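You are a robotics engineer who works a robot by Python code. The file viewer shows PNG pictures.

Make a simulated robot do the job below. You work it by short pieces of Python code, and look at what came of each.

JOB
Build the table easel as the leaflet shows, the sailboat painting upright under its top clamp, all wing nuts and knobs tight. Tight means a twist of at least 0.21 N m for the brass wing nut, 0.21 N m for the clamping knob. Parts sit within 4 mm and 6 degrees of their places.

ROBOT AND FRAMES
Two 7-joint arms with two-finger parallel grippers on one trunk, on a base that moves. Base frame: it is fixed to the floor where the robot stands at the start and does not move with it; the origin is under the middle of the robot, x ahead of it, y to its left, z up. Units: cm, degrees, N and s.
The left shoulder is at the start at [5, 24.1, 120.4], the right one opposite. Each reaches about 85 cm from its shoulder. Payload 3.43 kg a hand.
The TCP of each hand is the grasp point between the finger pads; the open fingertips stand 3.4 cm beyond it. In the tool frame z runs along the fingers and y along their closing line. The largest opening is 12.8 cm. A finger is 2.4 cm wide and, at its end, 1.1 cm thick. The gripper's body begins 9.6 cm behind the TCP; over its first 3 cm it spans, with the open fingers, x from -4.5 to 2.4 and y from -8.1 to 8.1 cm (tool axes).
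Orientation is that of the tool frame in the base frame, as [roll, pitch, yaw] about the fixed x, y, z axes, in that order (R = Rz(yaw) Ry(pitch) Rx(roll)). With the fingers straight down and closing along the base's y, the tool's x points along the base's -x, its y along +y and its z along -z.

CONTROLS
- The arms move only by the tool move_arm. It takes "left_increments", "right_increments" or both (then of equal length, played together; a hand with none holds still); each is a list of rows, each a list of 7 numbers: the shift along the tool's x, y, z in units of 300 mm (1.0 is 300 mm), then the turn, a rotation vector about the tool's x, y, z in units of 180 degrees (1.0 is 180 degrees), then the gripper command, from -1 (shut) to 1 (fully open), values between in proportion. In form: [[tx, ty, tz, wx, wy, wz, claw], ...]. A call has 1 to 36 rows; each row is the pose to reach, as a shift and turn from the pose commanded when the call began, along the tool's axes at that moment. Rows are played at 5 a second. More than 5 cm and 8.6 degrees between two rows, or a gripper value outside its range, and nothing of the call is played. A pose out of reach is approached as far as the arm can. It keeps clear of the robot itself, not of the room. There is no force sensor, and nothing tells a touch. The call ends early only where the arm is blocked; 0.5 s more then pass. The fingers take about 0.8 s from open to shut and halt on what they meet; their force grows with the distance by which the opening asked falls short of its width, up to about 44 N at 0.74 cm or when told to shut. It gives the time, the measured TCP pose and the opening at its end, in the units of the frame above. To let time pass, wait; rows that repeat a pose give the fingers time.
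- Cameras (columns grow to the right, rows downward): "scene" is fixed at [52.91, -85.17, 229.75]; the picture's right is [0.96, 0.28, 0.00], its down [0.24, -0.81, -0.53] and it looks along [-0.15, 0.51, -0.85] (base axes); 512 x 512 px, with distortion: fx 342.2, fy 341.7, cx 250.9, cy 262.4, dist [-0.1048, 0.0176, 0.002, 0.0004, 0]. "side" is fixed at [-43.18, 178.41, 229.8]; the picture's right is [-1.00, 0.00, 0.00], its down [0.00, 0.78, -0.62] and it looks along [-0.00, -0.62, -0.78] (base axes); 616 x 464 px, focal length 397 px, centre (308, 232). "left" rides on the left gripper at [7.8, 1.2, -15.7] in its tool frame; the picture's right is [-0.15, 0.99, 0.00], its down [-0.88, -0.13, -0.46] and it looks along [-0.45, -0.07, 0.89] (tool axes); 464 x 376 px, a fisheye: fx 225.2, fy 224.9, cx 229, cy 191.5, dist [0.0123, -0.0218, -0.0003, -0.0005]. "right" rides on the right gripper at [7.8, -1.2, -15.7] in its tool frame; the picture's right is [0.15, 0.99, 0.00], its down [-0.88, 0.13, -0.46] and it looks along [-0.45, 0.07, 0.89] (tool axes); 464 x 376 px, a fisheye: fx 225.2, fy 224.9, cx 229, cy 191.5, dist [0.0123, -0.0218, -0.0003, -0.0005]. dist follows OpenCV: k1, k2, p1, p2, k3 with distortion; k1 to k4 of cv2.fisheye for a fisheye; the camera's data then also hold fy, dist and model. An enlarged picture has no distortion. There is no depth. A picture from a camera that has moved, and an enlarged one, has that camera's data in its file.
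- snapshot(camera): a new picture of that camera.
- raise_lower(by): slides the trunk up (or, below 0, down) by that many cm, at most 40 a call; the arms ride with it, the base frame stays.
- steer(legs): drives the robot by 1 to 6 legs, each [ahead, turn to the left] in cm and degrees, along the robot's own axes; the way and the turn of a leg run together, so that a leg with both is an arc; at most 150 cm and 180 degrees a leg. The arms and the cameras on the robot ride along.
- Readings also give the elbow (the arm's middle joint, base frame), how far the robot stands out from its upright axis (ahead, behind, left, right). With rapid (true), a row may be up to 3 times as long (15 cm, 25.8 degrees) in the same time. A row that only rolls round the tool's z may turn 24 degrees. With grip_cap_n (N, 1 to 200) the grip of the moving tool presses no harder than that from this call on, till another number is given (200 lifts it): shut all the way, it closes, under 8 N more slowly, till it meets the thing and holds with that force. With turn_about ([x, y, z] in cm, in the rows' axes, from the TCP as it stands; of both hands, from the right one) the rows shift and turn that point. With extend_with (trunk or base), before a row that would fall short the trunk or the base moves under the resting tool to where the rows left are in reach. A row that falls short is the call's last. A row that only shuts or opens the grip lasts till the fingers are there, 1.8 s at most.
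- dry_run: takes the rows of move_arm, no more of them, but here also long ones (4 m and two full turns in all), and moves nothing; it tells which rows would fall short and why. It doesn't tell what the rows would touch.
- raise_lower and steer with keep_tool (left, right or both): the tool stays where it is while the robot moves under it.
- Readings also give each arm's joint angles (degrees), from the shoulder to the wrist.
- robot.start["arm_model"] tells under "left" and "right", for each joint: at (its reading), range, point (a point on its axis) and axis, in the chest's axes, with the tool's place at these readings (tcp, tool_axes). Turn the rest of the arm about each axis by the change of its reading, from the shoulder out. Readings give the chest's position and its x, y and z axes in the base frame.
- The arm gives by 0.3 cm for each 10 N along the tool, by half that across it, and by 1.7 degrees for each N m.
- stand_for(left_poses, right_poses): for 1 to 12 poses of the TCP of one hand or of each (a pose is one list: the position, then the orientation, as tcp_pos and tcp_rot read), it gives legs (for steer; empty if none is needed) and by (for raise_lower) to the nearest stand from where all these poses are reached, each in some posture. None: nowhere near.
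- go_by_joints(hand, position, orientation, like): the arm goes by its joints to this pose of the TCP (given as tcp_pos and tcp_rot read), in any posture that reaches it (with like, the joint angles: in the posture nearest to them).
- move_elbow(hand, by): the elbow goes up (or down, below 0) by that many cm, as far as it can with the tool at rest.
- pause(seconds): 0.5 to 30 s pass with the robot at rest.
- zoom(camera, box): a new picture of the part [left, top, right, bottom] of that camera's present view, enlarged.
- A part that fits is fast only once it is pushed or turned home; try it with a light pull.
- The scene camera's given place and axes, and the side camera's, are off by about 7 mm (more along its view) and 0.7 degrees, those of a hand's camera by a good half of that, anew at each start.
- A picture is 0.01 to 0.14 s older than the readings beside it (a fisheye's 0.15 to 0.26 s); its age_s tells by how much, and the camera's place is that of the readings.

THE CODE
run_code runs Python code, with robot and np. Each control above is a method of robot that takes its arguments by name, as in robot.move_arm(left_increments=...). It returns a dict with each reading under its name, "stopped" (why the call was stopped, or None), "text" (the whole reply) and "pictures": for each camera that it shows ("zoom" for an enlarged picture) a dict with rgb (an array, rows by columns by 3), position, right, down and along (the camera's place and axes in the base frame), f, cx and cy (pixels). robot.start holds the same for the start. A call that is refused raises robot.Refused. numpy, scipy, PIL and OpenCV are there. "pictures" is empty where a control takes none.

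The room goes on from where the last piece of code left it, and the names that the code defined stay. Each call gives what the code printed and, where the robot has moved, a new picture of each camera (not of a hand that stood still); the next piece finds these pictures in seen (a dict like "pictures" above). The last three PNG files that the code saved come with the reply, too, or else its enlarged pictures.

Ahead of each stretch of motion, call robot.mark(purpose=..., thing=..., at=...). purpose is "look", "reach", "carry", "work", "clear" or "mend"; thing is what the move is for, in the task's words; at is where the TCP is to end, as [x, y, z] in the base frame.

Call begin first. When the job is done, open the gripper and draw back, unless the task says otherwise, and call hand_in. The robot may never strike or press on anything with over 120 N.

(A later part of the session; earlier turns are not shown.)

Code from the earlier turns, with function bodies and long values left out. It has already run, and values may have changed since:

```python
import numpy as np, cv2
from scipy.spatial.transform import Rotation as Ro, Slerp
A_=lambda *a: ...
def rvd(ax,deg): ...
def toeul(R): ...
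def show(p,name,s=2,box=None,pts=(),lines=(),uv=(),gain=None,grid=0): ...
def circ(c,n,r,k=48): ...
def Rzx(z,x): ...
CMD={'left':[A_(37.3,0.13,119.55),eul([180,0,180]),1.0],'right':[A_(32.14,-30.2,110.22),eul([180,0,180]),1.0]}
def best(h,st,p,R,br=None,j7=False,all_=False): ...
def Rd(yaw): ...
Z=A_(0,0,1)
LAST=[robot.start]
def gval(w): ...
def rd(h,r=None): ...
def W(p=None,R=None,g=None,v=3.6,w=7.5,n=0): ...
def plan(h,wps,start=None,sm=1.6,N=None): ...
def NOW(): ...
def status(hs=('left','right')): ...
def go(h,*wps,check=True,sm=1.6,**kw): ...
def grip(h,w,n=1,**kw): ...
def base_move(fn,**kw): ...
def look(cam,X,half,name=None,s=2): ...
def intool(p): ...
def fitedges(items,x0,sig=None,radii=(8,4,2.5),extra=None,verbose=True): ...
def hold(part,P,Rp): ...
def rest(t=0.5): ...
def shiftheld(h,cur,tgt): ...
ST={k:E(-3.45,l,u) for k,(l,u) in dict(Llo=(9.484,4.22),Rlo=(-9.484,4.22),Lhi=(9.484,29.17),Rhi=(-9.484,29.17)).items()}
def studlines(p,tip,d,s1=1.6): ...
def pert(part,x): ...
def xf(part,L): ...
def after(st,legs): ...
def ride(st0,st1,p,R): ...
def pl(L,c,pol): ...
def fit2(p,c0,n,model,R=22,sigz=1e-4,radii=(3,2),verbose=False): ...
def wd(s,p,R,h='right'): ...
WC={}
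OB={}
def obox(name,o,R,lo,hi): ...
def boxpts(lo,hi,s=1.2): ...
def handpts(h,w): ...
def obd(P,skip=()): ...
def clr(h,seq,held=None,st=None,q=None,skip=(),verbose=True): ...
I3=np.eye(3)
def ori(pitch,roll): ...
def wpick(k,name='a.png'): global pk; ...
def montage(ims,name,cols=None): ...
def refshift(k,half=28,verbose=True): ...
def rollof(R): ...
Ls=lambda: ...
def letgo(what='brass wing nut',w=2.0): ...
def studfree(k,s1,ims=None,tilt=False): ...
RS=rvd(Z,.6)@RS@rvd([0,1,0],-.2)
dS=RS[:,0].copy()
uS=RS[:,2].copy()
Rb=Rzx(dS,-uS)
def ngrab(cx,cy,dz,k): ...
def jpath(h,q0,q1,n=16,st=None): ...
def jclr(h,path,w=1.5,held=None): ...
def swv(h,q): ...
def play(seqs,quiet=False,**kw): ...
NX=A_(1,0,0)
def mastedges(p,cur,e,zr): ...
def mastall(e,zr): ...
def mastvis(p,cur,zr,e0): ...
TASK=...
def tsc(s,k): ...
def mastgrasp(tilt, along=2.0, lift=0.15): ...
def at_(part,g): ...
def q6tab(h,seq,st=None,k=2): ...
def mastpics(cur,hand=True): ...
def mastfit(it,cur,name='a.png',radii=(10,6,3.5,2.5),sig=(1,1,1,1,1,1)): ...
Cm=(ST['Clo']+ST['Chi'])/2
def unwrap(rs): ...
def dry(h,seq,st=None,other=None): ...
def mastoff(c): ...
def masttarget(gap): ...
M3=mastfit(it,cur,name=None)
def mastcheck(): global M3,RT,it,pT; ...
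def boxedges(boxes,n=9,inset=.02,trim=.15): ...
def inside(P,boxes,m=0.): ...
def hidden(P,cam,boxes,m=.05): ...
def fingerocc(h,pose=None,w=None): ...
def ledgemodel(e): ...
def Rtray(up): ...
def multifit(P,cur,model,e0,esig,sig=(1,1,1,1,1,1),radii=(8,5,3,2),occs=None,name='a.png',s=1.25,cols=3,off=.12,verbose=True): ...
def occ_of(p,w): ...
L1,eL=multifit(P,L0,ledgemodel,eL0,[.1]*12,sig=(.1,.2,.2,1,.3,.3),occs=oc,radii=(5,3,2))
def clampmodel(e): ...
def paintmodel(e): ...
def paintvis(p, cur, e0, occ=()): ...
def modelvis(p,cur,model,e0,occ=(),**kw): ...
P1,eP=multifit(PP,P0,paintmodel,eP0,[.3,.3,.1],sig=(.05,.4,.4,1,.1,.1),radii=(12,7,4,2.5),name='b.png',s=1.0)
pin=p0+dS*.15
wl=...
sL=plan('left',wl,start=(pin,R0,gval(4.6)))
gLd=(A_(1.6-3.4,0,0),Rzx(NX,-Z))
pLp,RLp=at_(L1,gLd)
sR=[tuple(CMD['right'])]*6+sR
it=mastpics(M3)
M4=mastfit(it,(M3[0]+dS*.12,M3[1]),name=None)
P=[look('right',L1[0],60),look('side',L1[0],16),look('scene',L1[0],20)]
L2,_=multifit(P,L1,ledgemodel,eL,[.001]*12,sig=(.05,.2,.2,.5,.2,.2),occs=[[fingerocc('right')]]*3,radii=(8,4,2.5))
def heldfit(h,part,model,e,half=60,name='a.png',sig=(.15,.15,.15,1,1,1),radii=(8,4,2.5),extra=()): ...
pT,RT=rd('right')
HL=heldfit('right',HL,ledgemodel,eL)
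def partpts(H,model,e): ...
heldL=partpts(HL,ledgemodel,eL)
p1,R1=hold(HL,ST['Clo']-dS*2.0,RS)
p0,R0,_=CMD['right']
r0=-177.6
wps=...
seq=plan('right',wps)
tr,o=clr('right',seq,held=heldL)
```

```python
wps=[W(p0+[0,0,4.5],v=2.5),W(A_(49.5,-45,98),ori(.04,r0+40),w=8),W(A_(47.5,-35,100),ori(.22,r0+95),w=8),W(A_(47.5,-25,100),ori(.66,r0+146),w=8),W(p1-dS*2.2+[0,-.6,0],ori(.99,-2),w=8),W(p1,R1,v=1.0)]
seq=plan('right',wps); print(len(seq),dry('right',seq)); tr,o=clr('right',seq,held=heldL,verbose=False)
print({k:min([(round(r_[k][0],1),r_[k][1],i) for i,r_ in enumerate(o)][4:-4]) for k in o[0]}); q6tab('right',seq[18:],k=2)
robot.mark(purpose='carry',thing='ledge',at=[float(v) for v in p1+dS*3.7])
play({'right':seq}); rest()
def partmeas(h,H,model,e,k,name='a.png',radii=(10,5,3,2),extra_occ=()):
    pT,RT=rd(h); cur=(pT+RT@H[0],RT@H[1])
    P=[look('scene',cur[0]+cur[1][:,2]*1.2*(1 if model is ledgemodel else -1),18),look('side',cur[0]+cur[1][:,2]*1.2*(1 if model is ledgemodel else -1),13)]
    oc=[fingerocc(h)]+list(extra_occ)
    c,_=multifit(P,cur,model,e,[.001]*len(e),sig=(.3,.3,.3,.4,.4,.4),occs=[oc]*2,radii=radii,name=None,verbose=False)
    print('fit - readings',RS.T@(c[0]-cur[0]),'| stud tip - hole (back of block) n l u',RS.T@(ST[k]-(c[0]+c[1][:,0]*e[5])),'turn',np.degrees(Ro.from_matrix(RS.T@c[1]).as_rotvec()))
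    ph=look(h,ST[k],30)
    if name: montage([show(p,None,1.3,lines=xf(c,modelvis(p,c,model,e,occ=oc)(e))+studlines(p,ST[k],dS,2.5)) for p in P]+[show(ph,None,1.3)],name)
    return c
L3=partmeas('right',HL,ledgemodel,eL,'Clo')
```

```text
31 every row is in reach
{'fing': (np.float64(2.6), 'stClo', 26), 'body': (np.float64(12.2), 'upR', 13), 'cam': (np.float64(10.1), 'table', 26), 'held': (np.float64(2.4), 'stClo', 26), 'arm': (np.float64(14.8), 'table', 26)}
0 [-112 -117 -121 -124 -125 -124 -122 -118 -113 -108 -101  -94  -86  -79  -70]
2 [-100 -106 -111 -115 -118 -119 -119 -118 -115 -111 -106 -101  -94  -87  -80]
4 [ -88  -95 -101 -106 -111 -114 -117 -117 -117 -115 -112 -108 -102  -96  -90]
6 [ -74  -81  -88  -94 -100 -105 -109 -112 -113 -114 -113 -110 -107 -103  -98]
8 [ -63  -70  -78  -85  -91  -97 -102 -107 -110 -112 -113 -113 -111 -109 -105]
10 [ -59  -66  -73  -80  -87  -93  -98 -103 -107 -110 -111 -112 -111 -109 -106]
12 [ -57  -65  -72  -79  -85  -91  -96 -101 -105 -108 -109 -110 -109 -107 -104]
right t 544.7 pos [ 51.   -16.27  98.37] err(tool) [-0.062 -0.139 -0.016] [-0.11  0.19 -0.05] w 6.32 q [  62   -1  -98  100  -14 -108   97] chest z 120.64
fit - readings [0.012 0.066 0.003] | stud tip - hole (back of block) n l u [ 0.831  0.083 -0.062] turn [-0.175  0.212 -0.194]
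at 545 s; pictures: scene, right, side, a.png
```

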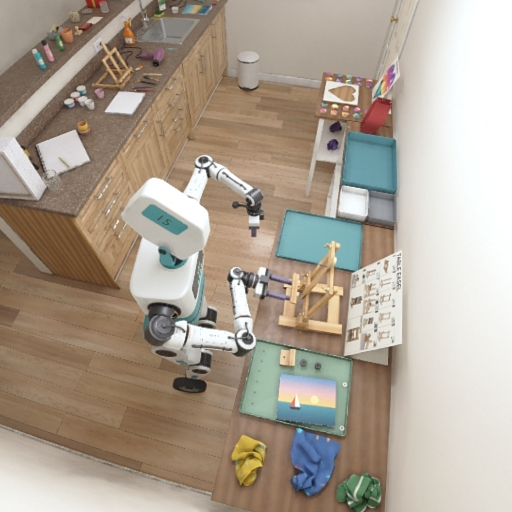

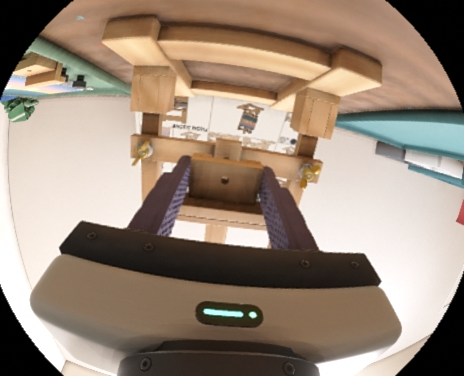

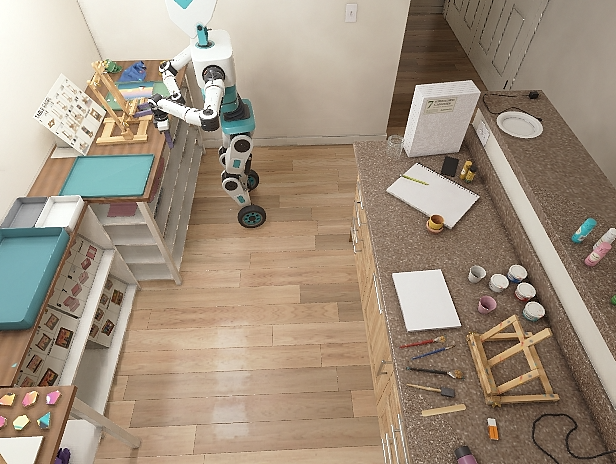

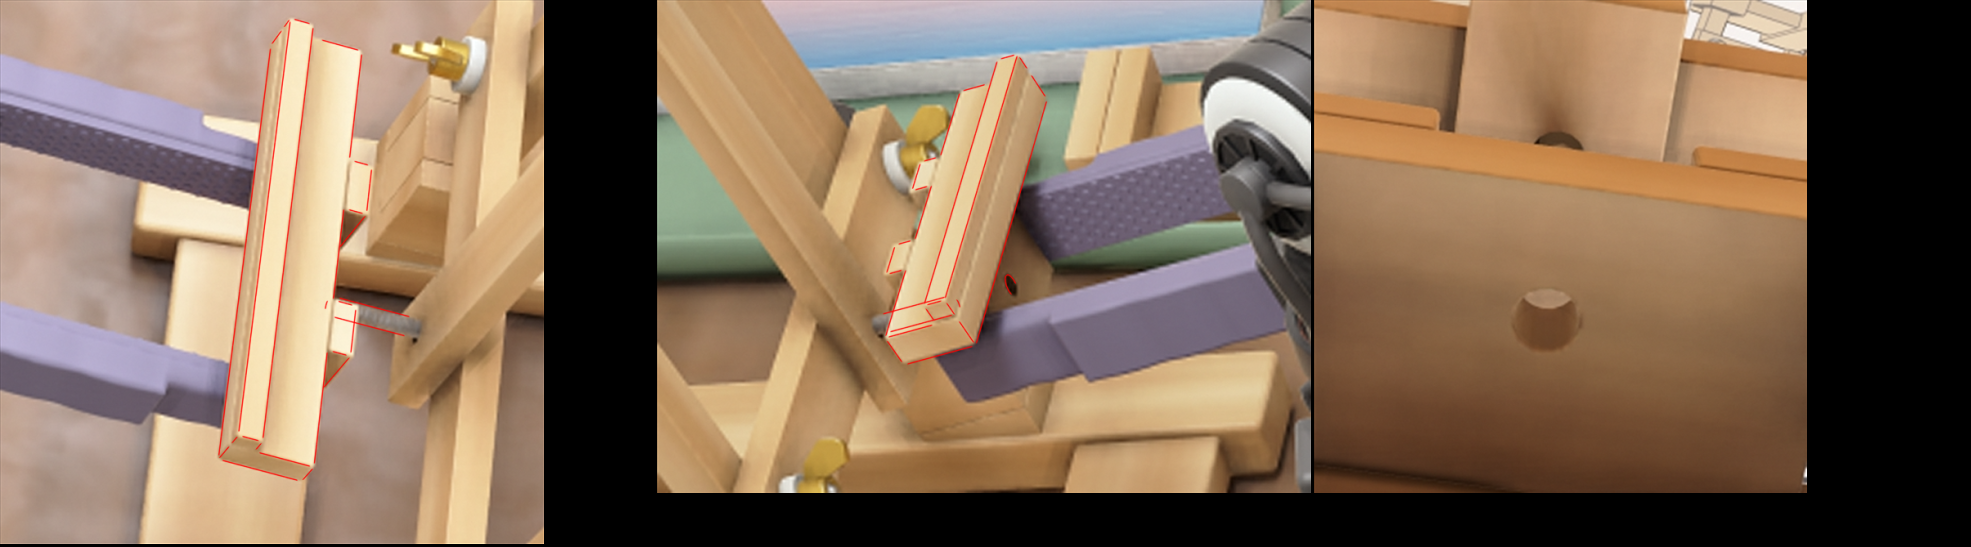

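```python
pc,Rc=shiftheld('right',L3,(ST['Clo']-dS*(1.19+.25),RS))
robot.mark(purpose='work',thing='ledge',at=[float(v) for v in pc+dS*3.15])
go('right',W(pc,Rc,n=1.5),W(pc+dS*.6,v=.25),sm=1); rest()
L3=partmeas('right',HL,ledgemodel,eL,'Clo'); refshift('Ctop'); refshift('Clow')
```

```text
right t 546.5 pos [ 52.2  -16.01  97.99] err(tool) [-0.033 -0.073  0.08 ] [ 0.08 -0.   -0.16] w 6.32 q [  62   -1  -99   97  -14 -106   98] chest z 120.61
fit - readings [0.082 0.01  0.017] | stud tip - hole (back of block) n l u [-0.519 -0.001 -0.01 ] turn [-0.037 -0.354 -0.155]
Ctop shift (n,l,u) [-0.    -0.002 -0.001] [1.0, 1.0] 0.0
Clow shift (n,l,u) [-0.004 -0.006  0.011] [1.0, 0.62] 0.0
at 547 s; pictures: scene, right, side, a.png
```

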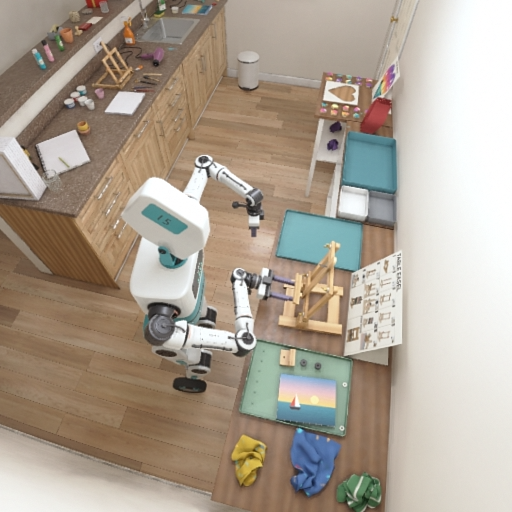

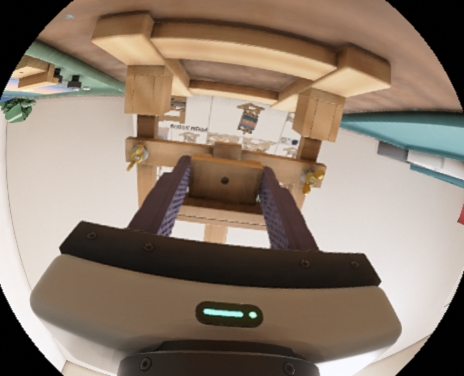

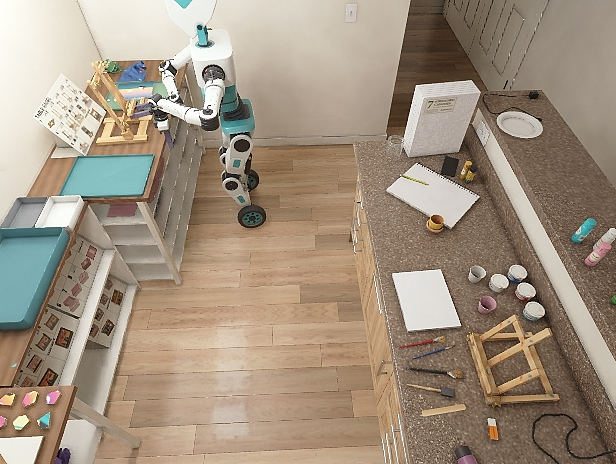

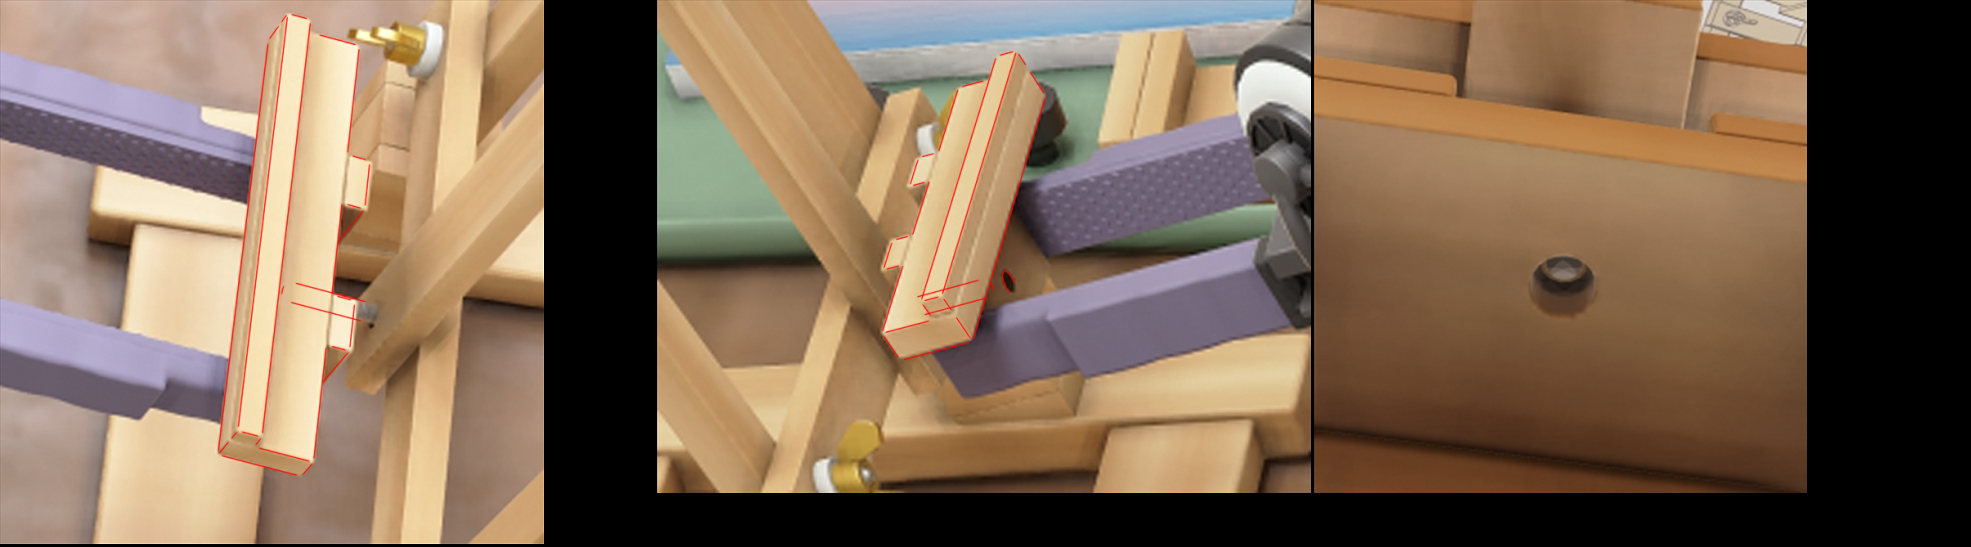

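```python
pc,Rc=CMD['right'][:2]
go('right',W(pc+dS*1.5,v=.7),W(pc+dS*2.05,v=.3),sm=1); rest()
L3=partmeas('right',HL,ledgemodel,eL,'Clo'); refshift('Ctop'); refshift('Clow')
```

```text
right t 548.4 pos [ 54.2  -15.74  97.41] err(tool) [ 0.09  -0.003  0.124] [-0.02  0.   -0.16] w 6.32 q [  62    0  -98   94  -14 -102   98] chest z 120.61
fit - readings [-0.005 -0.027  0.093] | stud tip - hole (back of block) n l u [-2.514 -0.028  0.069] turn [-0.086 -0.399 -0.197]
Ctop shift (n,l,u) [-0.    -0.002 -0.001] [1.0, 1.0] 0.0
Clow shift (n,l,u) [0.206 0.004 0.276] [0.99, 0.26] 10.6
at 549 s; pictures: scene, right, side, a.png
```

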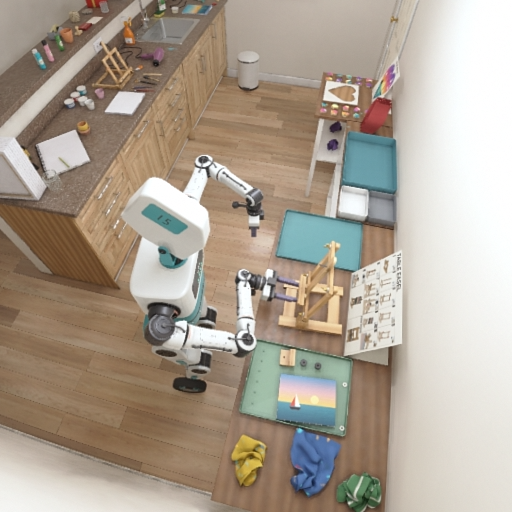

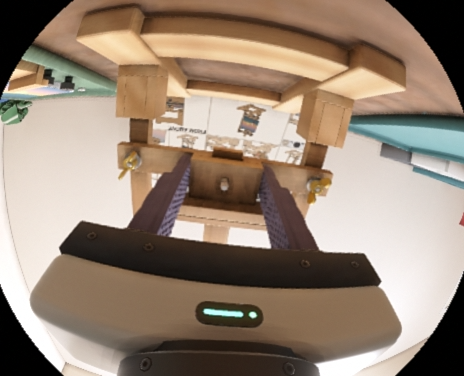

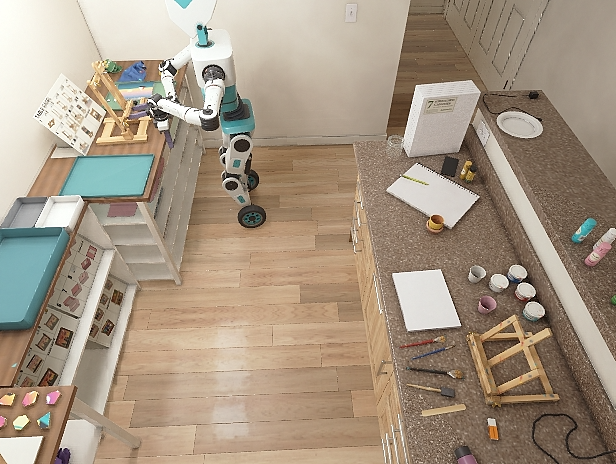

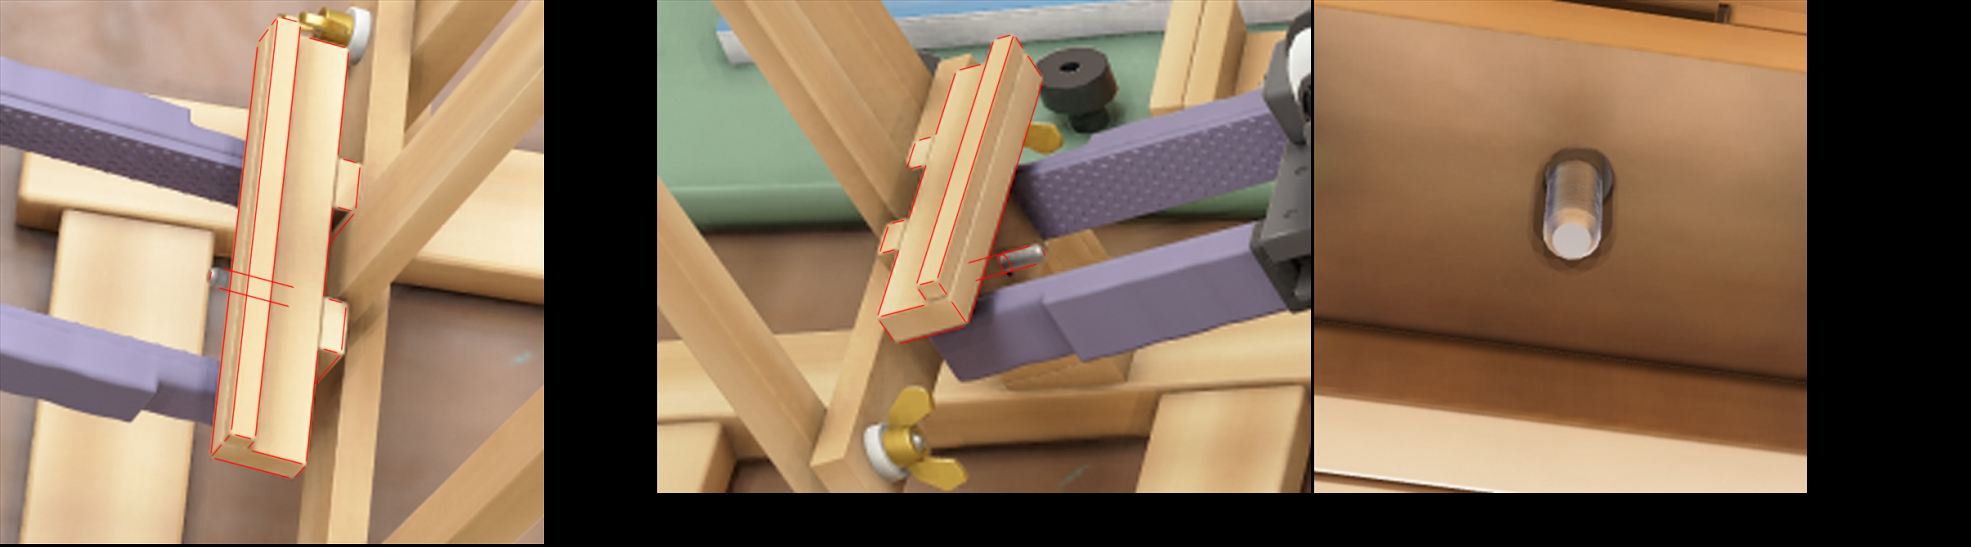

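```python
pc,Rc=CMD['right'][:2]
go('right',W(pc+RS@A_(.40,-.02,.04),v=.25),sm=1); rest()
L3=partmeas('right',HL,ledgemodel,eL,'Clo'); refshift('Ctop')
```

```text
right t 549.6 pos [ 54.46 -15.77  97.63] err(tool) [-0.141 -0.038 -0.074] [ 0.18 -0.   -0.12] w 6.32 q [  63    0  -98   94  -14 -102   98] chest z 120.61
fit - readings [ 0.149 -0.018 -0.07 ] | stud tip - hole (back of block) n l u [-2.885  0.022 -0.009] turn [-0.069 -0.464 -0.187]
Ctop shift (n,l,u) [ 0.001 -0.001 -0.001] [1.0, 1.0] 0.0
at 550 s; pictures: scene, right, side, a.png
```

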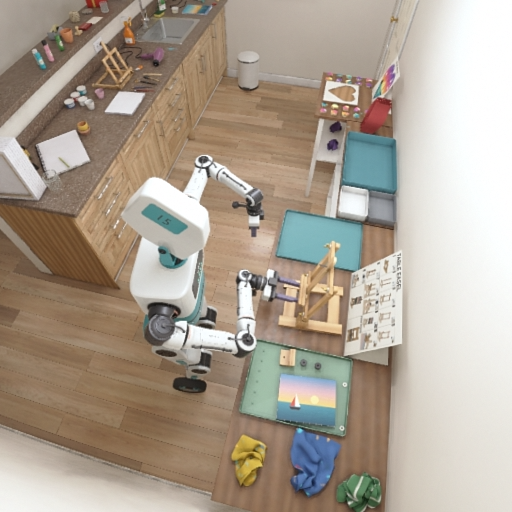

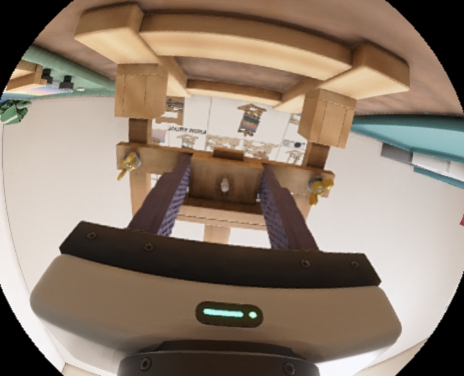

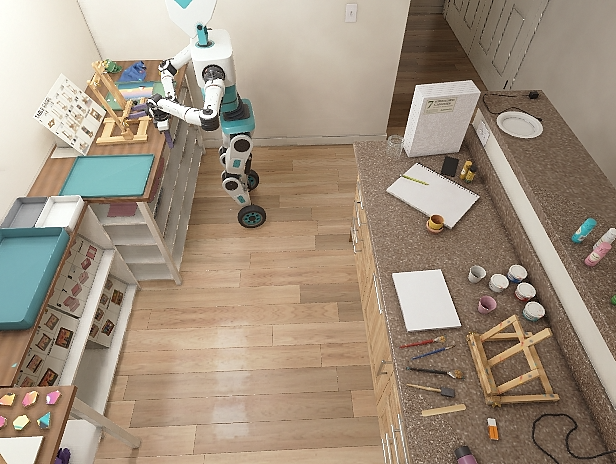

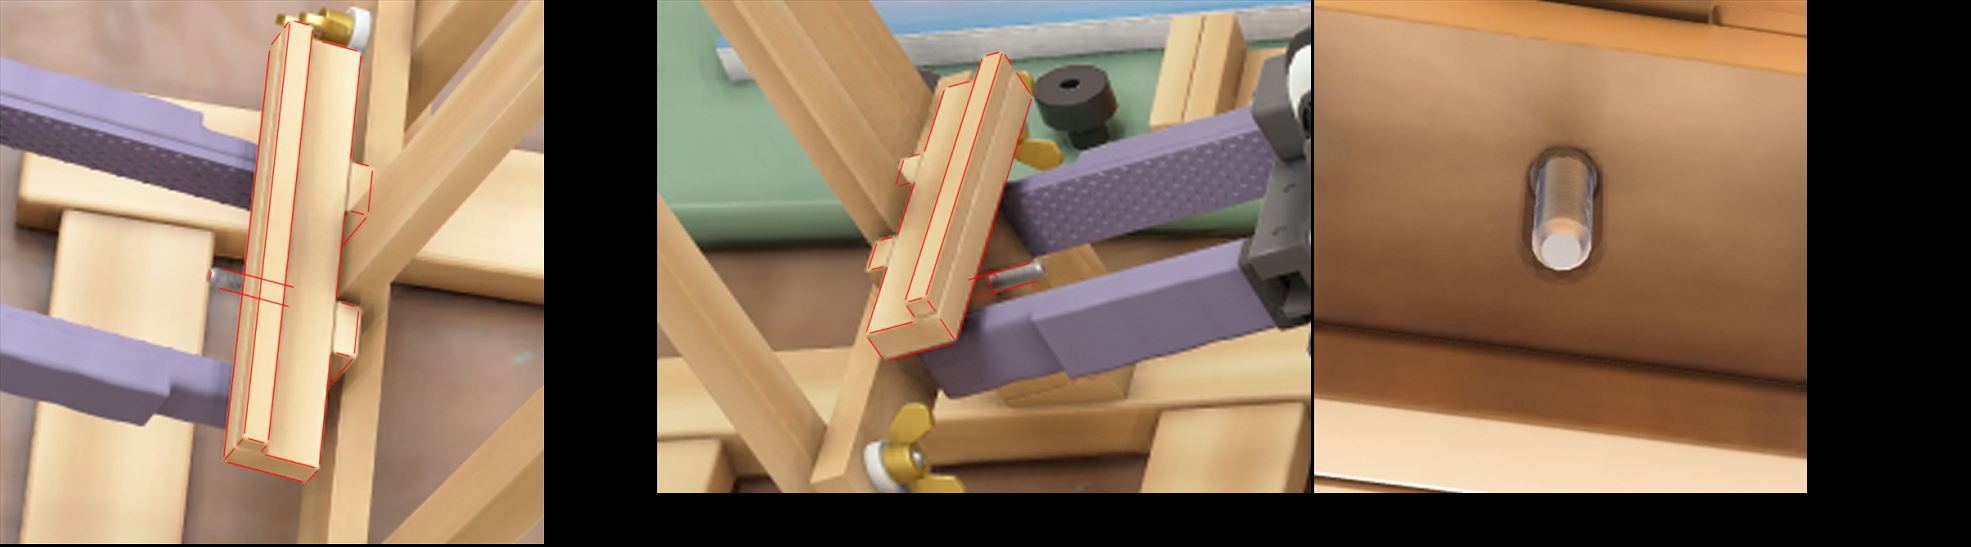

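```python
obox('ledgeM',ST['Clo']+dS*1.7,RS,[-1.4,-7,2.2],[1.2,7,4.0]); obox('ledgeB',ST['Clo']+dS*1.7,RS,[0,-3.2,-1.6],[2,3.2,3.3])
NYv=A_(0,1,0); HW=11.43
def gripR(w=11,th=9,ph=0,cam=1,z0=0,depth=1.15):
    c=A_(depth,-HW,z0); Q=rvd(NYv,ph); t=np.radians(th)
    z=Q@A_(np.cos(t),np.sin(t),0); n=Q@A_(-np.sin(t),np.cos(t),0); return c-3.4*z+n*w/2,Rzx(z,cam*(Q@Z))
def gripL(th=8,ph=0,z0=0,depth=1.15,mode='side'):
    c=A_(depth,HW,z0); Q=rvd(NYv,ph); t=np.radians(th)
    z=Q@A_(np.cos(t),-np.sin(t),0); o=Q@A_(np.sin(t),np.cos(t),0)
    if mode=='side': return c-3.4*z+o*1.2,Rzx(z,o)
    if mode=='sidein': return c-3.4*z+o*1.2,Rzx(z,-o)
    return c-3.4*z+o*1.1,Rzx(z,(1 if mode=='up' else -1)*(Q@Z))
PF=(ST['Clo']+RS@A_(2.9-1.57,0,3.3+8.89),RS)
def bs(h,s,pR,j7=False):
    b=best(h,s,*pR,br=[0,2],j7=j7); return -99 if b is None else b[0]
for phi in (0,12,24):
  for thL in (5,15):
    gR=gripR(ph=phi); gL=gripL(th=thL,ph=phi); RES=[]
    for x in (8,11,14,17):
      for y in (-52,-48,-44,-40,-36,-32):
        for hd in (-10,-5,0,5,10,15,20):
          s=(x,y,hd,120.6); a,b=wd(s,*at_(P1,gL),'left'),wd(s,*at_(P1,gR))
          if max(a,b)>59.5: continue
          RES.append((min(bs('left',s,at_(P1,gL)),bs('right',s,at_(P1,gR))),s,round(a,1),round(b,1)))
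    print('phi',phi,'thL',thL,'wristL',(at_(P1,gL)[0]-23.6*at_(P1,gL)[1][:,2]).round(0),'wristR',(at_(P1,gR)[0]-23.6*at_(P1,gR)[1][:,2]).round(0))
    for x in (8,11,14,17):
        r_=sorted([t for t in RES if t[1][0]==x],key=lambda t:-t[0])[:3]
        if r_: print('   ',[(float(t[0]),t[1][:3],float(t[2]),float(t[3])) for t in r_])
```

```text
phi 0 thL 5 wristL [ 54. -58. 113.] wristR [ 79. -55. 113.]
    [(-9.1, (11, -52, 20), 55.8, 58.1), (-10.5, (11, -48, 15), 56.6, 59.1), (-17.6, (11, -48, 20), 58.1, 57.0)]
    [(-0.2, (14, -52, 15), 51.8, 57.4), (-1.6, (14, -48, 10), 52.7, 58.3), (-3.2, (14, -44, 5), 53.8, 59.4)]
    [(11.7, (17, -52, 5), 46.2, 58.9), (6.6, (17, -52, 10), 47.8, 56.8), (5.0, (17, -48, 5), 48.9, 57.6)]
phi 0 thL 15 wristL [ 49. -59. 111.] wristR [ 79. -55. 113.]
    [(-6.2, (11, -52, 20), 52.7, 58.1), (-7.9, (11, -48, 15), 53.7, 59.1), (-13.8, (11, -48, 20), 55.1, 57.0)]
    [(0.7, (14, -52, 15), 48.8, 57.4), (-1.2, (14, -48, 10), 50.0, 58.3), (-3.1, (14, -44, 5), 51.4, 59.4)]
    [(10.8, (17, -52, 5), 43.6, 58.9), (6.1, (17, -52, 10), 45.2, 56.8), (4.1, (17, -48, 5), 46.5, 57.6)]
phi 12 thL 5 wristL [ 53. -52. 112.] wristR [ 78. -49. 113.]
    [(-5.5, (11, -48, 20), 54.5, 58.0), (-6.7, (11, -44, 15), 55.1, 58.8), (-13.3, (11, -44, 20), 56.7, 56.8)]
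    [(9.3, (14, -52, 15), 48.2, 59.0), (8.2, (14, -48, 10), 48.7, 59.5), (3.9, (14, -52, 20), 49.9, 56.8)]
    [(15.6, (17, -52, 10), 44.0, 58.4), (14.2, (17, -48, 5), 44.7, 58.9), (10.7, (17, -52, 15), 45.7, 56.3)]
phi 12 thL 15 wristL [ 48. -53. 111.] wristR [ 78. -49. 113.]
    [(-22.8, (8, -40, 20), 58.6, 58.7)]
    [(-3.5, (11, -48, 20), 51.4, 58.0), (-5.2, (11, -44, 15), 52.4, 58.8), (-10.8, (11, -44, 20), 53.8, 56.8)]
    [(9.7, (14, -52, 15), 45.2, 59.0), (7.9, (14, -48, 10), 46.0, 59.5), (4.8, (14, -52, 20), 46.8, 56.8)]
    [(14.9, (17, -52, 10), 41.2, 58.4), (12.8, (17, -48, 5), 42.3, 58.9), (10.4, (17, -52, 15), 42.8, 56.3)]
phi 24 thL 5 wristL [ 52. -47. 110.] wristR [ 77. -43. 111.]
    [(-3.0, (11, -44, 20), 53.5, 58.1), (-4.1, (11, -40, 15), 54.1, 58.8), (-10.4, (11, -40, 20), 55.7, 56.8)]
    [(12.2, (14, -52, 20), 47.2, 59.0), (11.3, (14, -48, 15), 47.3, 59.2), (6.0, (14, -48, 20), 49.0, 57.1)]
    [(16.1, (17, -52, 15), 42.8, 58.6), (14.8, (17, -48, 10), 43.1, 58.7), (14.0, (17, -52, 20), 44.6, 56.4)]
phi 24 thL 15 wristL [ 48. -48. 109.] wristR [ 77. -43. 111.]
    [(-19.8, (8, -36, 20), 57.7, 58.5)]
    [(-1.6, (11, -44, 20), 50.6, 58.1), (-3.3, (11, -40, 15), 51.5, 58.8), (-8.7, (11, -40, 20), 53.0, 56.8)]
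    [(13.0, (14, -52, 20), 44.0, 59.0), (11.4, (14, -48, 15), 44.4, 59.2), (6.6, (14, -48, 20), 46.0, 57.1)]
    [(16.1, (17, -52, 15), 39.8, 58.6), (14.8, (17, -48, 10), 40.5, 58.7), (14.2, (17, -52, 20), 41.5, 56.4)]
at 550 s; pictures: none, as the robot has not moved
```

```python
for phi in (0,12,20):
    gR=gripR(ph=phi); gL=gripL(th=10,ph=phi); RES=[]
    P_pre=(PF[0]-dS*4+uS*1.2,RS)
    for x in (-10,-6,-2,2,6):
      for y in (-58,-54,-50,-46,-42,-36,-30):
        for hd in (-10,0,10,20,30,40):
          s=(x,y,hd,120.6)
          RES.append((min(bs('left',s,at_(PF,gL)),bs('left',s,at_(P_pre,gL))),min(bs('right',s,at_(PF,gR)),bs('right',s,at_(P_pre,gR))),s))
    print('phi',phi)
    for y in (-58,-54,-50,-46,-42,-36,-30):
        r_=sorted([t for t in RES if t[2][1]==y],key=lambda t:-min(t[:2]))[:4]
        print('   ',[(float(t[0]),float(t[1]),t[2][:3]) for t in r_])
```

```text
phi 0
    [(28.0, 17.4, (-2, -58, 40)), (35.8, 14.4, (2, -58, 40)), (36.8, 11.8, (-6, -58, 30)), (24.8, 11.6, (-10, -58, 30))]
    [(21.5, 23.4, (-6, -54, 40)), (30.5, 19.4, (-10, -54, 30)), (39.1, 18.8, (-6, -54, 30)), (31.2, 18.5, (-2, -54, 40))]
    [(32.8, 26.1, (-10, -50, 30)), (40.0, 22.4, (-6, -50, 30)), (24.4, 21.0, (-6, -50, 40)), (32.4, 19.8, (-2, -50, 40))]
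    [(33.0, 28.8, (-10, -46, 30)), (39.5, 24.9, (-6, -46, 30)), (46.6, 20.1, (-10, -46, 20)), (47.8, 19.9, (-6, -46, 20))]
    [(32.2, 27.6, (-10, -42, 30)), (45.4, 26.5, (-10, -42, 20)), (43.2, 24.8, (-6, -42, 20)), (38.3, 24.0, (-6, -42, 30))]
    [(42.4, 33.0, (-10, -36, 20)), (29.7, 27.5, (-10, -36, 30)), (38.2, 27.2, (-6, -36, 20)), (28.2, 24.5, (-6, -36, 10))]
    [(34.6, 32.9, (-10, -30, 10)), (38.2, 27.9, (-10, -30, 20)), (25.3, 30.5, (-6, -30, 10)), (24.9, 21.7, (-10, -30, 0))]
phi 12
    [(24.7, 21.3, (-2, -58, 40)), (34.6, 17.8, (2, -58, 40)), (41.5, 12.9, (6, -58, 40)), (34.5, 12.0, (-6, -58, 30))]
    [(28.4, 24.0, (-2, -54, 40)), (36.2, 20.5, (2, -54, 40)), (26.5, 19.4, (-10, -54, 30)), (36.9, 19.2, (-6, -54, 30))]
    [(29.4, 26.2, (-10, -50, 30)), (37.6, 24.9, (-6, -50, 30)), (29.8, 24.1, (-2, -50, 40)), (36.6, 22.1, (2, -50, 40))]
    [(30.1, 30.8, (-10, -46, 30)), (37.3, 28.8, (-6, -46, 30)), (43.1, 24.2, (-2, -46, 30)), (29.9, 23.0, (-2, -46, 40))]
    [(29.7, 34.6, (-10, -42, 30)), (36.3, 29.3, (-6, -42, 30)), (41.8, 27.3, (-2, -42, 30)), (43.5, 26.4, (-10, -42, 20))]
    [(40.7, 35.2, (-10, -36, 20)), (42.2, 32.8, (-6, -36, 20)), (32.7, 28.1, (-2, -36, 20)), (27.4, 30.5, (-10, -36, 30))]
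    [(38.5, 32.5, (-10, -30, 10)), (36.7, 31.2, (-10, -30, 20)), (29.0, 33.3, (-6, -30, 10)), (39.3, 24.1, (-6, -30, 20))]
phi 20
    [(30.5, 19.6, (2, -58, 40)), (38.4, 16.7, (6, -58, 40)), (28.3, 11.3, (-6, -58, 30)), (39.3, 11.1, (-2, -58, 30))]
    [(23.6, 25.0, (-2, -54, 40)), (32.9, 22.5, (2, -54, 40)), (39.6, 19.5, (6, -54, 40)), (32.8, 19.1, (-6, -54, 30))]
    [(26.0, 29.2, (-2, -50, 40)), (34.2, 25.0, (-6, -50, 30)), (33.7, 24.7, (2, -50, 40)), (23.9, 25.7, (-10, -50, 30))]
    [(34.3, 29.4, (-6, -46, 30)), (40.6, 27.5, (-2, -46, 30)), (26.6, 28.4, (-2, -46, 40)), (25.9, 31.7, (-10, -46, 30))]
    [(33.5, 32.9, (-6, -42, 30)), (39.5, 30.6, (-2, -42, 30)), (44.2, 27.9, (2, -42, 30)), (46.5, 26.1, (-6, -42, 20))]
    [(38.4, 34.6, (-10, -36, 20)), (43.5, 33.0, (-6, -36, 20)), (37.5, 31.8, (-2, -36, 20)), (31.0, 28.1, (-6, -36, 30))]
    [(34.5, 35.7, (-10, -30, 20)), (33.8, 32.7, (-6, -30, 10)), (43.6, 31.6, (-10, -30, 10)), (39.3, 28.3, (-6, -30, 20))]
at 550 s; pictures: none, as the robot has not moved
```

```python
s0=NOW(); print(s0)
TASK['Clo']=('right',[(ST['Clo']-dS*2.2,Rb),(ST['Clo']-dS*7,Rb)])
for leg in ([7,14],[8,12],[6,18],[9,10],[5,22]):
    F2=after(s0,[leg]); print(leg,np.round(F2,1),'wd',wd(F2,*TASK['w5'][1][0]).round(1),wd(F2,*TASK['w5'][1][1]).round(1),tsc(F2,'w5'))
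    for l2 in ([-14,0],[-17,0],[-14,8],[-17,8],[-14,-8],[-17,-8]):
        B_=after(F2,[l2]); print('     ',l2,np.round(B_,1),{k:float(tsc(B_,k)) for k in ('Clo','k1')},wd(B_,*TASK['k1'][1][0]).round(1))
```

```text
(3.14, -31.64, 11.9, 120.61)
[7, 14] [  9.7 -29.4  25.9 120.6] wd 58.4 58.0 33.5
      [-14, 0] [ -2.8 -35.5  25.9 120.6] {'Clo': 9.8, 'k1': 37.1} 54.1
      [-17, 0] [ -5.5 -36.8  25.9 120.6] {'Clo': 13.5, 'k1': 36.1} 57.0
      [-14, 8] [ -2.4 -36.4  33.9 120.6] {'Clo': 7.7, 'k1': 37.8} 50.8
      [-17, 8] [ -5.  -37.8  33.9 120.6] {'Clo': 11.7, 'k1': 37.2} 53.7
      [-14, -8] [ -3.2 -34.6  17.9 120.6] {'Clo': 11.8, 'k1': 35.9} 57.5
      [-17, -8] [ -6.  -35.7  17.9 120.6] {'Clo': 13.7, 'k1': 27.2} 60.4
[8, 12] [ 10.7 -29.2  23.9 120.6] wd 58.1 57.7 33.5
      [-14, 0] [ -2.1 -34.9  23.9 120.6] {'Clo': 9.6, 'k1': 37.1} 54.0
      [-17, 0] [ -4.8 -36.1  23.9 120.6] {'Clo': 13.3, 'k1': 36.2} 56.9
      [-14, 8] [ -1.6 -35.7  31.9 120.6] {'Clo': 7.6, 'k1': 37.9} 50.7
      [-17, 8] [ -4.3 -37.1  31.9 120.6] {'Clo': 11.6, 'k1': 37.2} 53.6
      [-14, -8] [ -2.4 -33.9  15.9 120.6] {'Clo': 11.6, 'k1': 34.8} 57.3
      [-17, -8] [ -5.2 -35.   15.9 120.6] {'Clo': 12.9, 'k1': 26.3} 60.3
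[6, 18] [  8.7 -29.5  29.9 120.6] wd 58.1 57.7 32.6
      [-14, 0] [ -3.4 -36.5  29.9 120.6] {'Clo': 10.7, 'k1': 37.3} 53.3
      [-17, 0] [ -6.  -38.   29.9 120.6] {'Clo': 13.3, 'k1': 36.4} 56.2
      [-14, 8] [ -2.9 -37.3  37.9 120.6] {'Clo': 6.8, 'k1': 38.0} 50.1
      [-17, 8] [ -5.4 -39.   37.9 120.6] {'Clo': 10.8, 'k1': 37.4} 52.9
      [-14, -8] [ -3.9 -35.6  21.9 120.6] {'Clo': 13.3, 'k1': 36.2} 56.7
      [-17, -8] [ -6.6 -36.9  21.9 120.6] {'Clo': 14.6, 'k1': 33.0} 59.6
[9, 10] [ 11.7 -29.   21.9 120.6] wd 57.9 57.4 33.6
      [-14, 0] [ -1.2 -34.2  21.9 120.6] {'Clo': 9.4, 'k1': 37.1} 53.8
      [-17, 0] [ -4.  -35.4  21.9 120.6] {'Clo': 13.1, 'k1': 36.2} 56.8
      [-14, 8] [ -0.8 -35.1  29.9 120.6] {'Clo': 7.4, 'k1': 37.9} 50.5
      [-17, 8] [ -3.5 -36.4  29.9 120.6] {'Clo': 10.8, 'k1': 37.2} 53.4
      [-14, -8] [ -1.6 -33.3  13.9 120.6] {'Clo': 10.7, 'k1': 33.7} 57.2
      [-17, -8] [ -4.4 -34.2  13.9 120.6] {'Clo': 11.9, 'k1': 25.5} 60.2
[5, 22] [  7.7 -29.7  33.9 120.6] wd 57.8 57.4 32.8
      [-14, 0] [ -3.9 -37.5  33.9 120.6] {'Clo': 10.3, 'k1': 37.5} 52.6
      [-17, 0] [ -6.4 -39.2  33.9 120.6] {'Clo': 13.4, 'k1': 36.7} 55.4
      [-14, 8] [ -3.3 -38.3  41.9 120.6] {'Clo': 5.9, 'k1': 38.1} 49.4
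      [-17, 8] [ -5.7 -40.1  41.9 120.6] {'Clo': 9.8, 'k1': 37.6} 52.2
      [-14, -8] [ -4.4 -36.7  25.9 120.6] {'Clo': 12.7, 'k1': 36.5} 55.9
      [-17, -8] [ -7.  -38.2  25.9 120.6] {'Clo': 14.7, 'k1': 36.0} 58.8
at 550 s; pictures: none, as the robot has not moved
```

```python
LEG=[[8,12]]; F2=after(s0,LEG)
ps=look('scene',WC['w5'],12); c=fit2(ps,WC['w5'],Z,lambda c:[pl(circ(c,Z,.88,24),c,-1),pl(circ(c,Z,.36,16),c,1)],R=10); print(WC['w5'],c)
pw,Rw=ride(F2,s0,WC['w5']*[1,1,0]+[0,0,93.2],Rd(3)); print(pw)
p0,R0,_=CMD['right']
wps=[W(p0-dS*4.8,v=2.2),W(A_(49,-23,99.5),ori(.7,0),w=8.3),W(A_(51.5,-34,99.5),ori(.3,0),w=8.3,g=gval(2.6)),W(A_(62,-50,97),ori(0,8),w=8.3),W(pw,Rw,w=8.3)]
seq=plan('right',wps,start=(p0,R0,gval(8))); print(len(seq),dry('right',seq)); tr,o=clr('right',seq)
print([round(swv('right',t[:7])) for t in tr[::2]]); q6tab('right',seq[:14],k=2)
for t in np.linspace(0,1,5):
    s=after(s0,[[LEG[0][0]*t,LEG[0][1]*t]]); o=[]
    for h,(p,R),w in (('right',(pw,Rw),2.6),('left',CMD['left'][:2],1)):
        p_,R_=ride(s0,s,p,R); o.append((np.round(p_,1),min((obd(p_+P@R_.T) for P in handpts(h,w).values()),key=lambda t:t[0])))
    print(o)
```

```text
[ 82.563 -45.974  85.91 ] [ 82.542 -45.963  85.91 ]
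[ 69.904 -62.995  93.2  ]
21 every row is in reach
0 [ 53.8 -15.8  97.6] [  63    0  -98   95  -14 -103   98] m 12 e0.0 fing 0.7 ledgeB; cam 5.2 table;
1 [ 52.1 -16.   98. ] [  62    0  -98   98  -15 -106   98] m 8 e0.0 fing 1.1 ledgeM; cam 5.9 table;
2 [ 50.4 -16.6  98.4] [  62    0  -98  101  -14 -109   97] m 5 e0.0 fing 1.7 ledgeM;
3 [ 49.6 -18.2  98.8] [  62    2  -94  107   -9 -111   94] m 3 e0.0 fing 2.3 stClo;
4 [ 49.3 -20.5  99.1] [  61    6  -88  114   -1 -113   91] m 2 e0.0 fing 2.1 stClo;
5 [ 49.2 -22.9  99.4] [  61   10  -81  118    8 -114   88] m 1 e0.0 fing 2.8 stClo;
6 [ 49.6 -25.6  99.5] [  60   15  -74  121   17 -114   84] m 1 e0.0 fing 3.9 ledgeM;
7 [ 50.2 -28.4  99.5] [  59   19  -67  122   27 -114   80] m 1 e0.0 fing 3.9 nutRlo;
8 [ 50.9 -31.2  99.5] [  59   23  -60  120   38 -114   77] m 1 e0.0 fing 3.8 nutRlo;
9 [ 51.8 -34.1  99.4] [  59   27  -54  118   46 -114   72] m 1 e0.0 fing 5.3 nutRlo;
10 [ 53.4 -36.9  99. ] [  58   31  -51  114   51 -113   68] m 1 e0.0 
11 [ 55.3 -39.8  98.6] [  58   34  -48  109   55 -112   63] m 2 e0.0 
12 [ 57.1 -42.6  98.2] [  59   36  -46  102   58 -111   58] m 3 e0.0 fing 5.7 clamp;
13 [ 59.  -45.4  97.7] [  60   37  -45   95   61 -111   53] m 3 e0.0 fing 5.3 clamp;
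14 [ 60.9 -48.3  97.3] [  61   38  -45   87   62 -111   47] m 3 e0.0 fing 5.0 clamp;
15 [ 62.7 -51.1  96.6] [  63   39  -45   79   62 -111   42] m 4 e0.0 fing 5.9 clamp;
16 [ 64.4 -54.   95.8] [  64   40  -45   73   61 -108   37] m 6 e0.0 
17 [ 66.2 -56.8  95. ] [  65   40  -45   66   60 -106   32] m 9 e0.0 
18 [ 67.9 -59.7  94.2] [  66   40  -46   58   59 -103   27] m 11 e0.0 fing 5.5 table;
19 [ 69.3 -62.   93.5] [  68   39  -46   50   58 -100   22] m 14 e0.0 fing 4.8 table;
20 [ 69.9 -63.   93.2] [ 70  38 -47  46  57 -99  20] m 15 e0.0 fing 4.5 table;
[74, 72, 67, 61, 57, 56, 56, 56, 56, 57, 56]
0 [ -54  -61  -68  -74  -80  -86  -91  -96  -99 -102 -104 -104 -104 -102 -100]
2 [ -59  -66  -73  -80  -87  -93  -98 -103 -106 -109 -111 -111 -110 -108 -104]
4 [ -74  -81  -87  -94  -99 -104 -108 -111 -112 -113 -112 -110 -106 -102  -97]
6 [ -94 -100 -105 -110 -113 -116 -117 -116 -114 -111 -107 -102  -96  -90  -83]
8 [-114 -119 -122 -125 -125 -124 -122 -118 -113 -107 -100  -93  -85  -77  -69]
10 [-125 -129 -131 -132 -130 -127 -123 -117 -110 -103  -95  -87  -79  -71  -62]
12 [-128 -131 -133 -132 -130 -126 -121 -115 -109 -101  -94  -86  -78  -70  -62]
[(array([ 69.9, -63. ,  93.2]), (np.float64(4.499999999999986), 'table')), (array([28., 11., 98.]), (np.float64(12.515225594529472), 'table'))]
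[(array([ 73.4, -59. ,  93.2]), (np.float64(4.499999999999972), 'table')), (array([27.7, 12.7, 98. ]), (np.float64(12.682408704954462), 'table'))]
[(array([ 76.7, -54.8,  93.2]), (np.float64(4.499999999999972), 'table')), (array([27.3, 14.4, 98. ]), (np.float64(12.916909961481489), 'table'))]
[(array([ 79.7, -50.5,  93.2]), (np.float64(4.499999999999986), 'table')), (array([26.8, 16.1, 98. ]), (np.float64(13.221724463899243), 'table'))]
[(array([ 82.6, -46. ,  93.2]), (np.float64(4.499999999999972), 'table')), (array([26.2, 17.7, 98. ]), (np.float64(13.600116959462172), 'table'))]
at 550 s; pictures: scene, side, 1684_zoom.png
```

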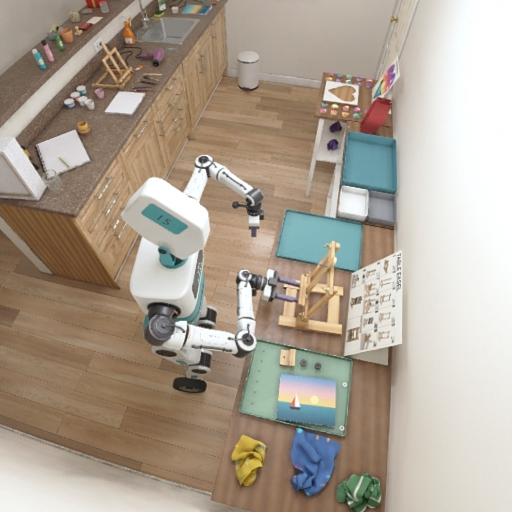

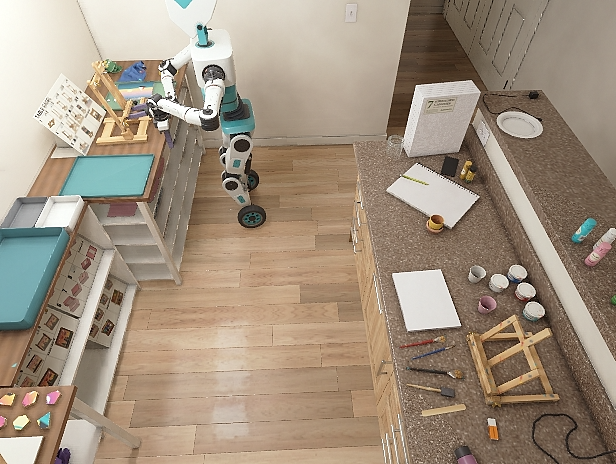

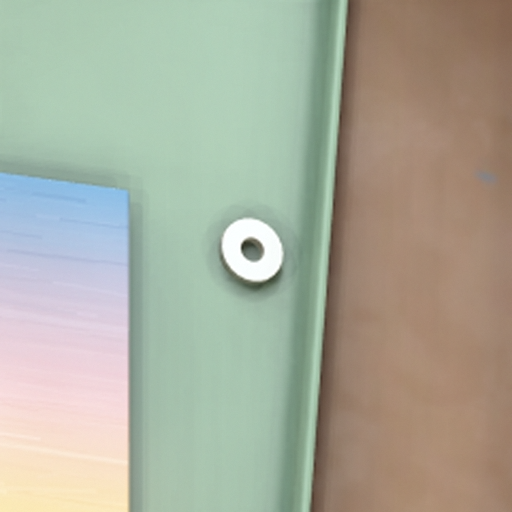

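```python
wps=[W(p0-dS*4.8,v=2.2),W(A_(49,-23,99.5),ori(.7,-22),w=8.3),W(A_(51.5,-34,99.5),ori(.3,-22),w=8.3,g=gval(2.6)),W(A_(62,-50,97),ori(0,0),w=8.3),W(pw,Rw,w=8.3)]
seq=plan('right',wps,start=(p0,R0,gval(8))); print(len(seq),dry('right',seq))
robot.mark(purpose='clear',thing='ledge',at=[float(v) for v in p0-dS*4.8])
grip('right',8.0)
robot.mark(purpose='reach',thing='washer',at=[82.55,-45.97,88.9])
play({'right':seq})
base_move(robot.steer,legs=LEG); rest(); status()
L4=(ST['Clo']+dS*1.7,RS)
P=[look('scene',L4[0]+uS*1.2,18),look('side',L4[0]+uS*1.2,13)]
L4,_=multifit(P,L4,ledgemodel,eL,[.001]*12,sig=(.3,.3,.3,2,2,2),radii=(8,5,3,2),name='b.png',s=1.3)
c=wpick('w5')
```

```text
22 every row is in reach
right t 550.9 pos [ 54.46 -15.79  97.59] err(tool) [-0.102 -0.058 -0.067] [ 0.08  0.1  -0.16] w 8.02 q [  63    0  -98   94  -14 -102   98] chest z 120.61
right t 555.8 pos [ 70.13 -63.11  93.19] err(tool) [-0.241 -0.078  0.01 ] [-0.2  0.1 -0.3] w 2.63 q [ 76  41 -64  44  71 -94  21] chest z 120.62
None [10.82, -29.23, 23.9] [10.67, -29.24, 120.7] [63.9, 28.0, 61.1, 51.4]
left t 557.9 pos [26.21 17.65 98.06] err(tool) [-0.045 -0.     0.01 ] [0. 0. 0.] w 0.59 q [ 86  86 -83 127  91 -92  44] chest z 120.7
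right t 557.9 pos [ 82.73 -45.7   93.12] err(tool) [-0.052  0.037  0.02 ] [-0.   0.1 -0.1] w 2.63 q [ 76  41 -64  45  71 -93  21] chest z 120.7
pose [ 0.021 -0.013 -0.104  0.778 -0.332 -0.132] sizes [3.2  1.61 2.27 3.29 4.01 1.19 1.89 1.52 1.42 0.8  6.99 0.36] offsets []
expected [ 0.169 -0.271  7.219] seen [ 0.296 -0.324  7.218] world [ 82.659 -46.034  85.948] [ 82.563 -45.974  85.91 ]
at 558 s; pictures: scene, right, left, side, b.png, a.png
```

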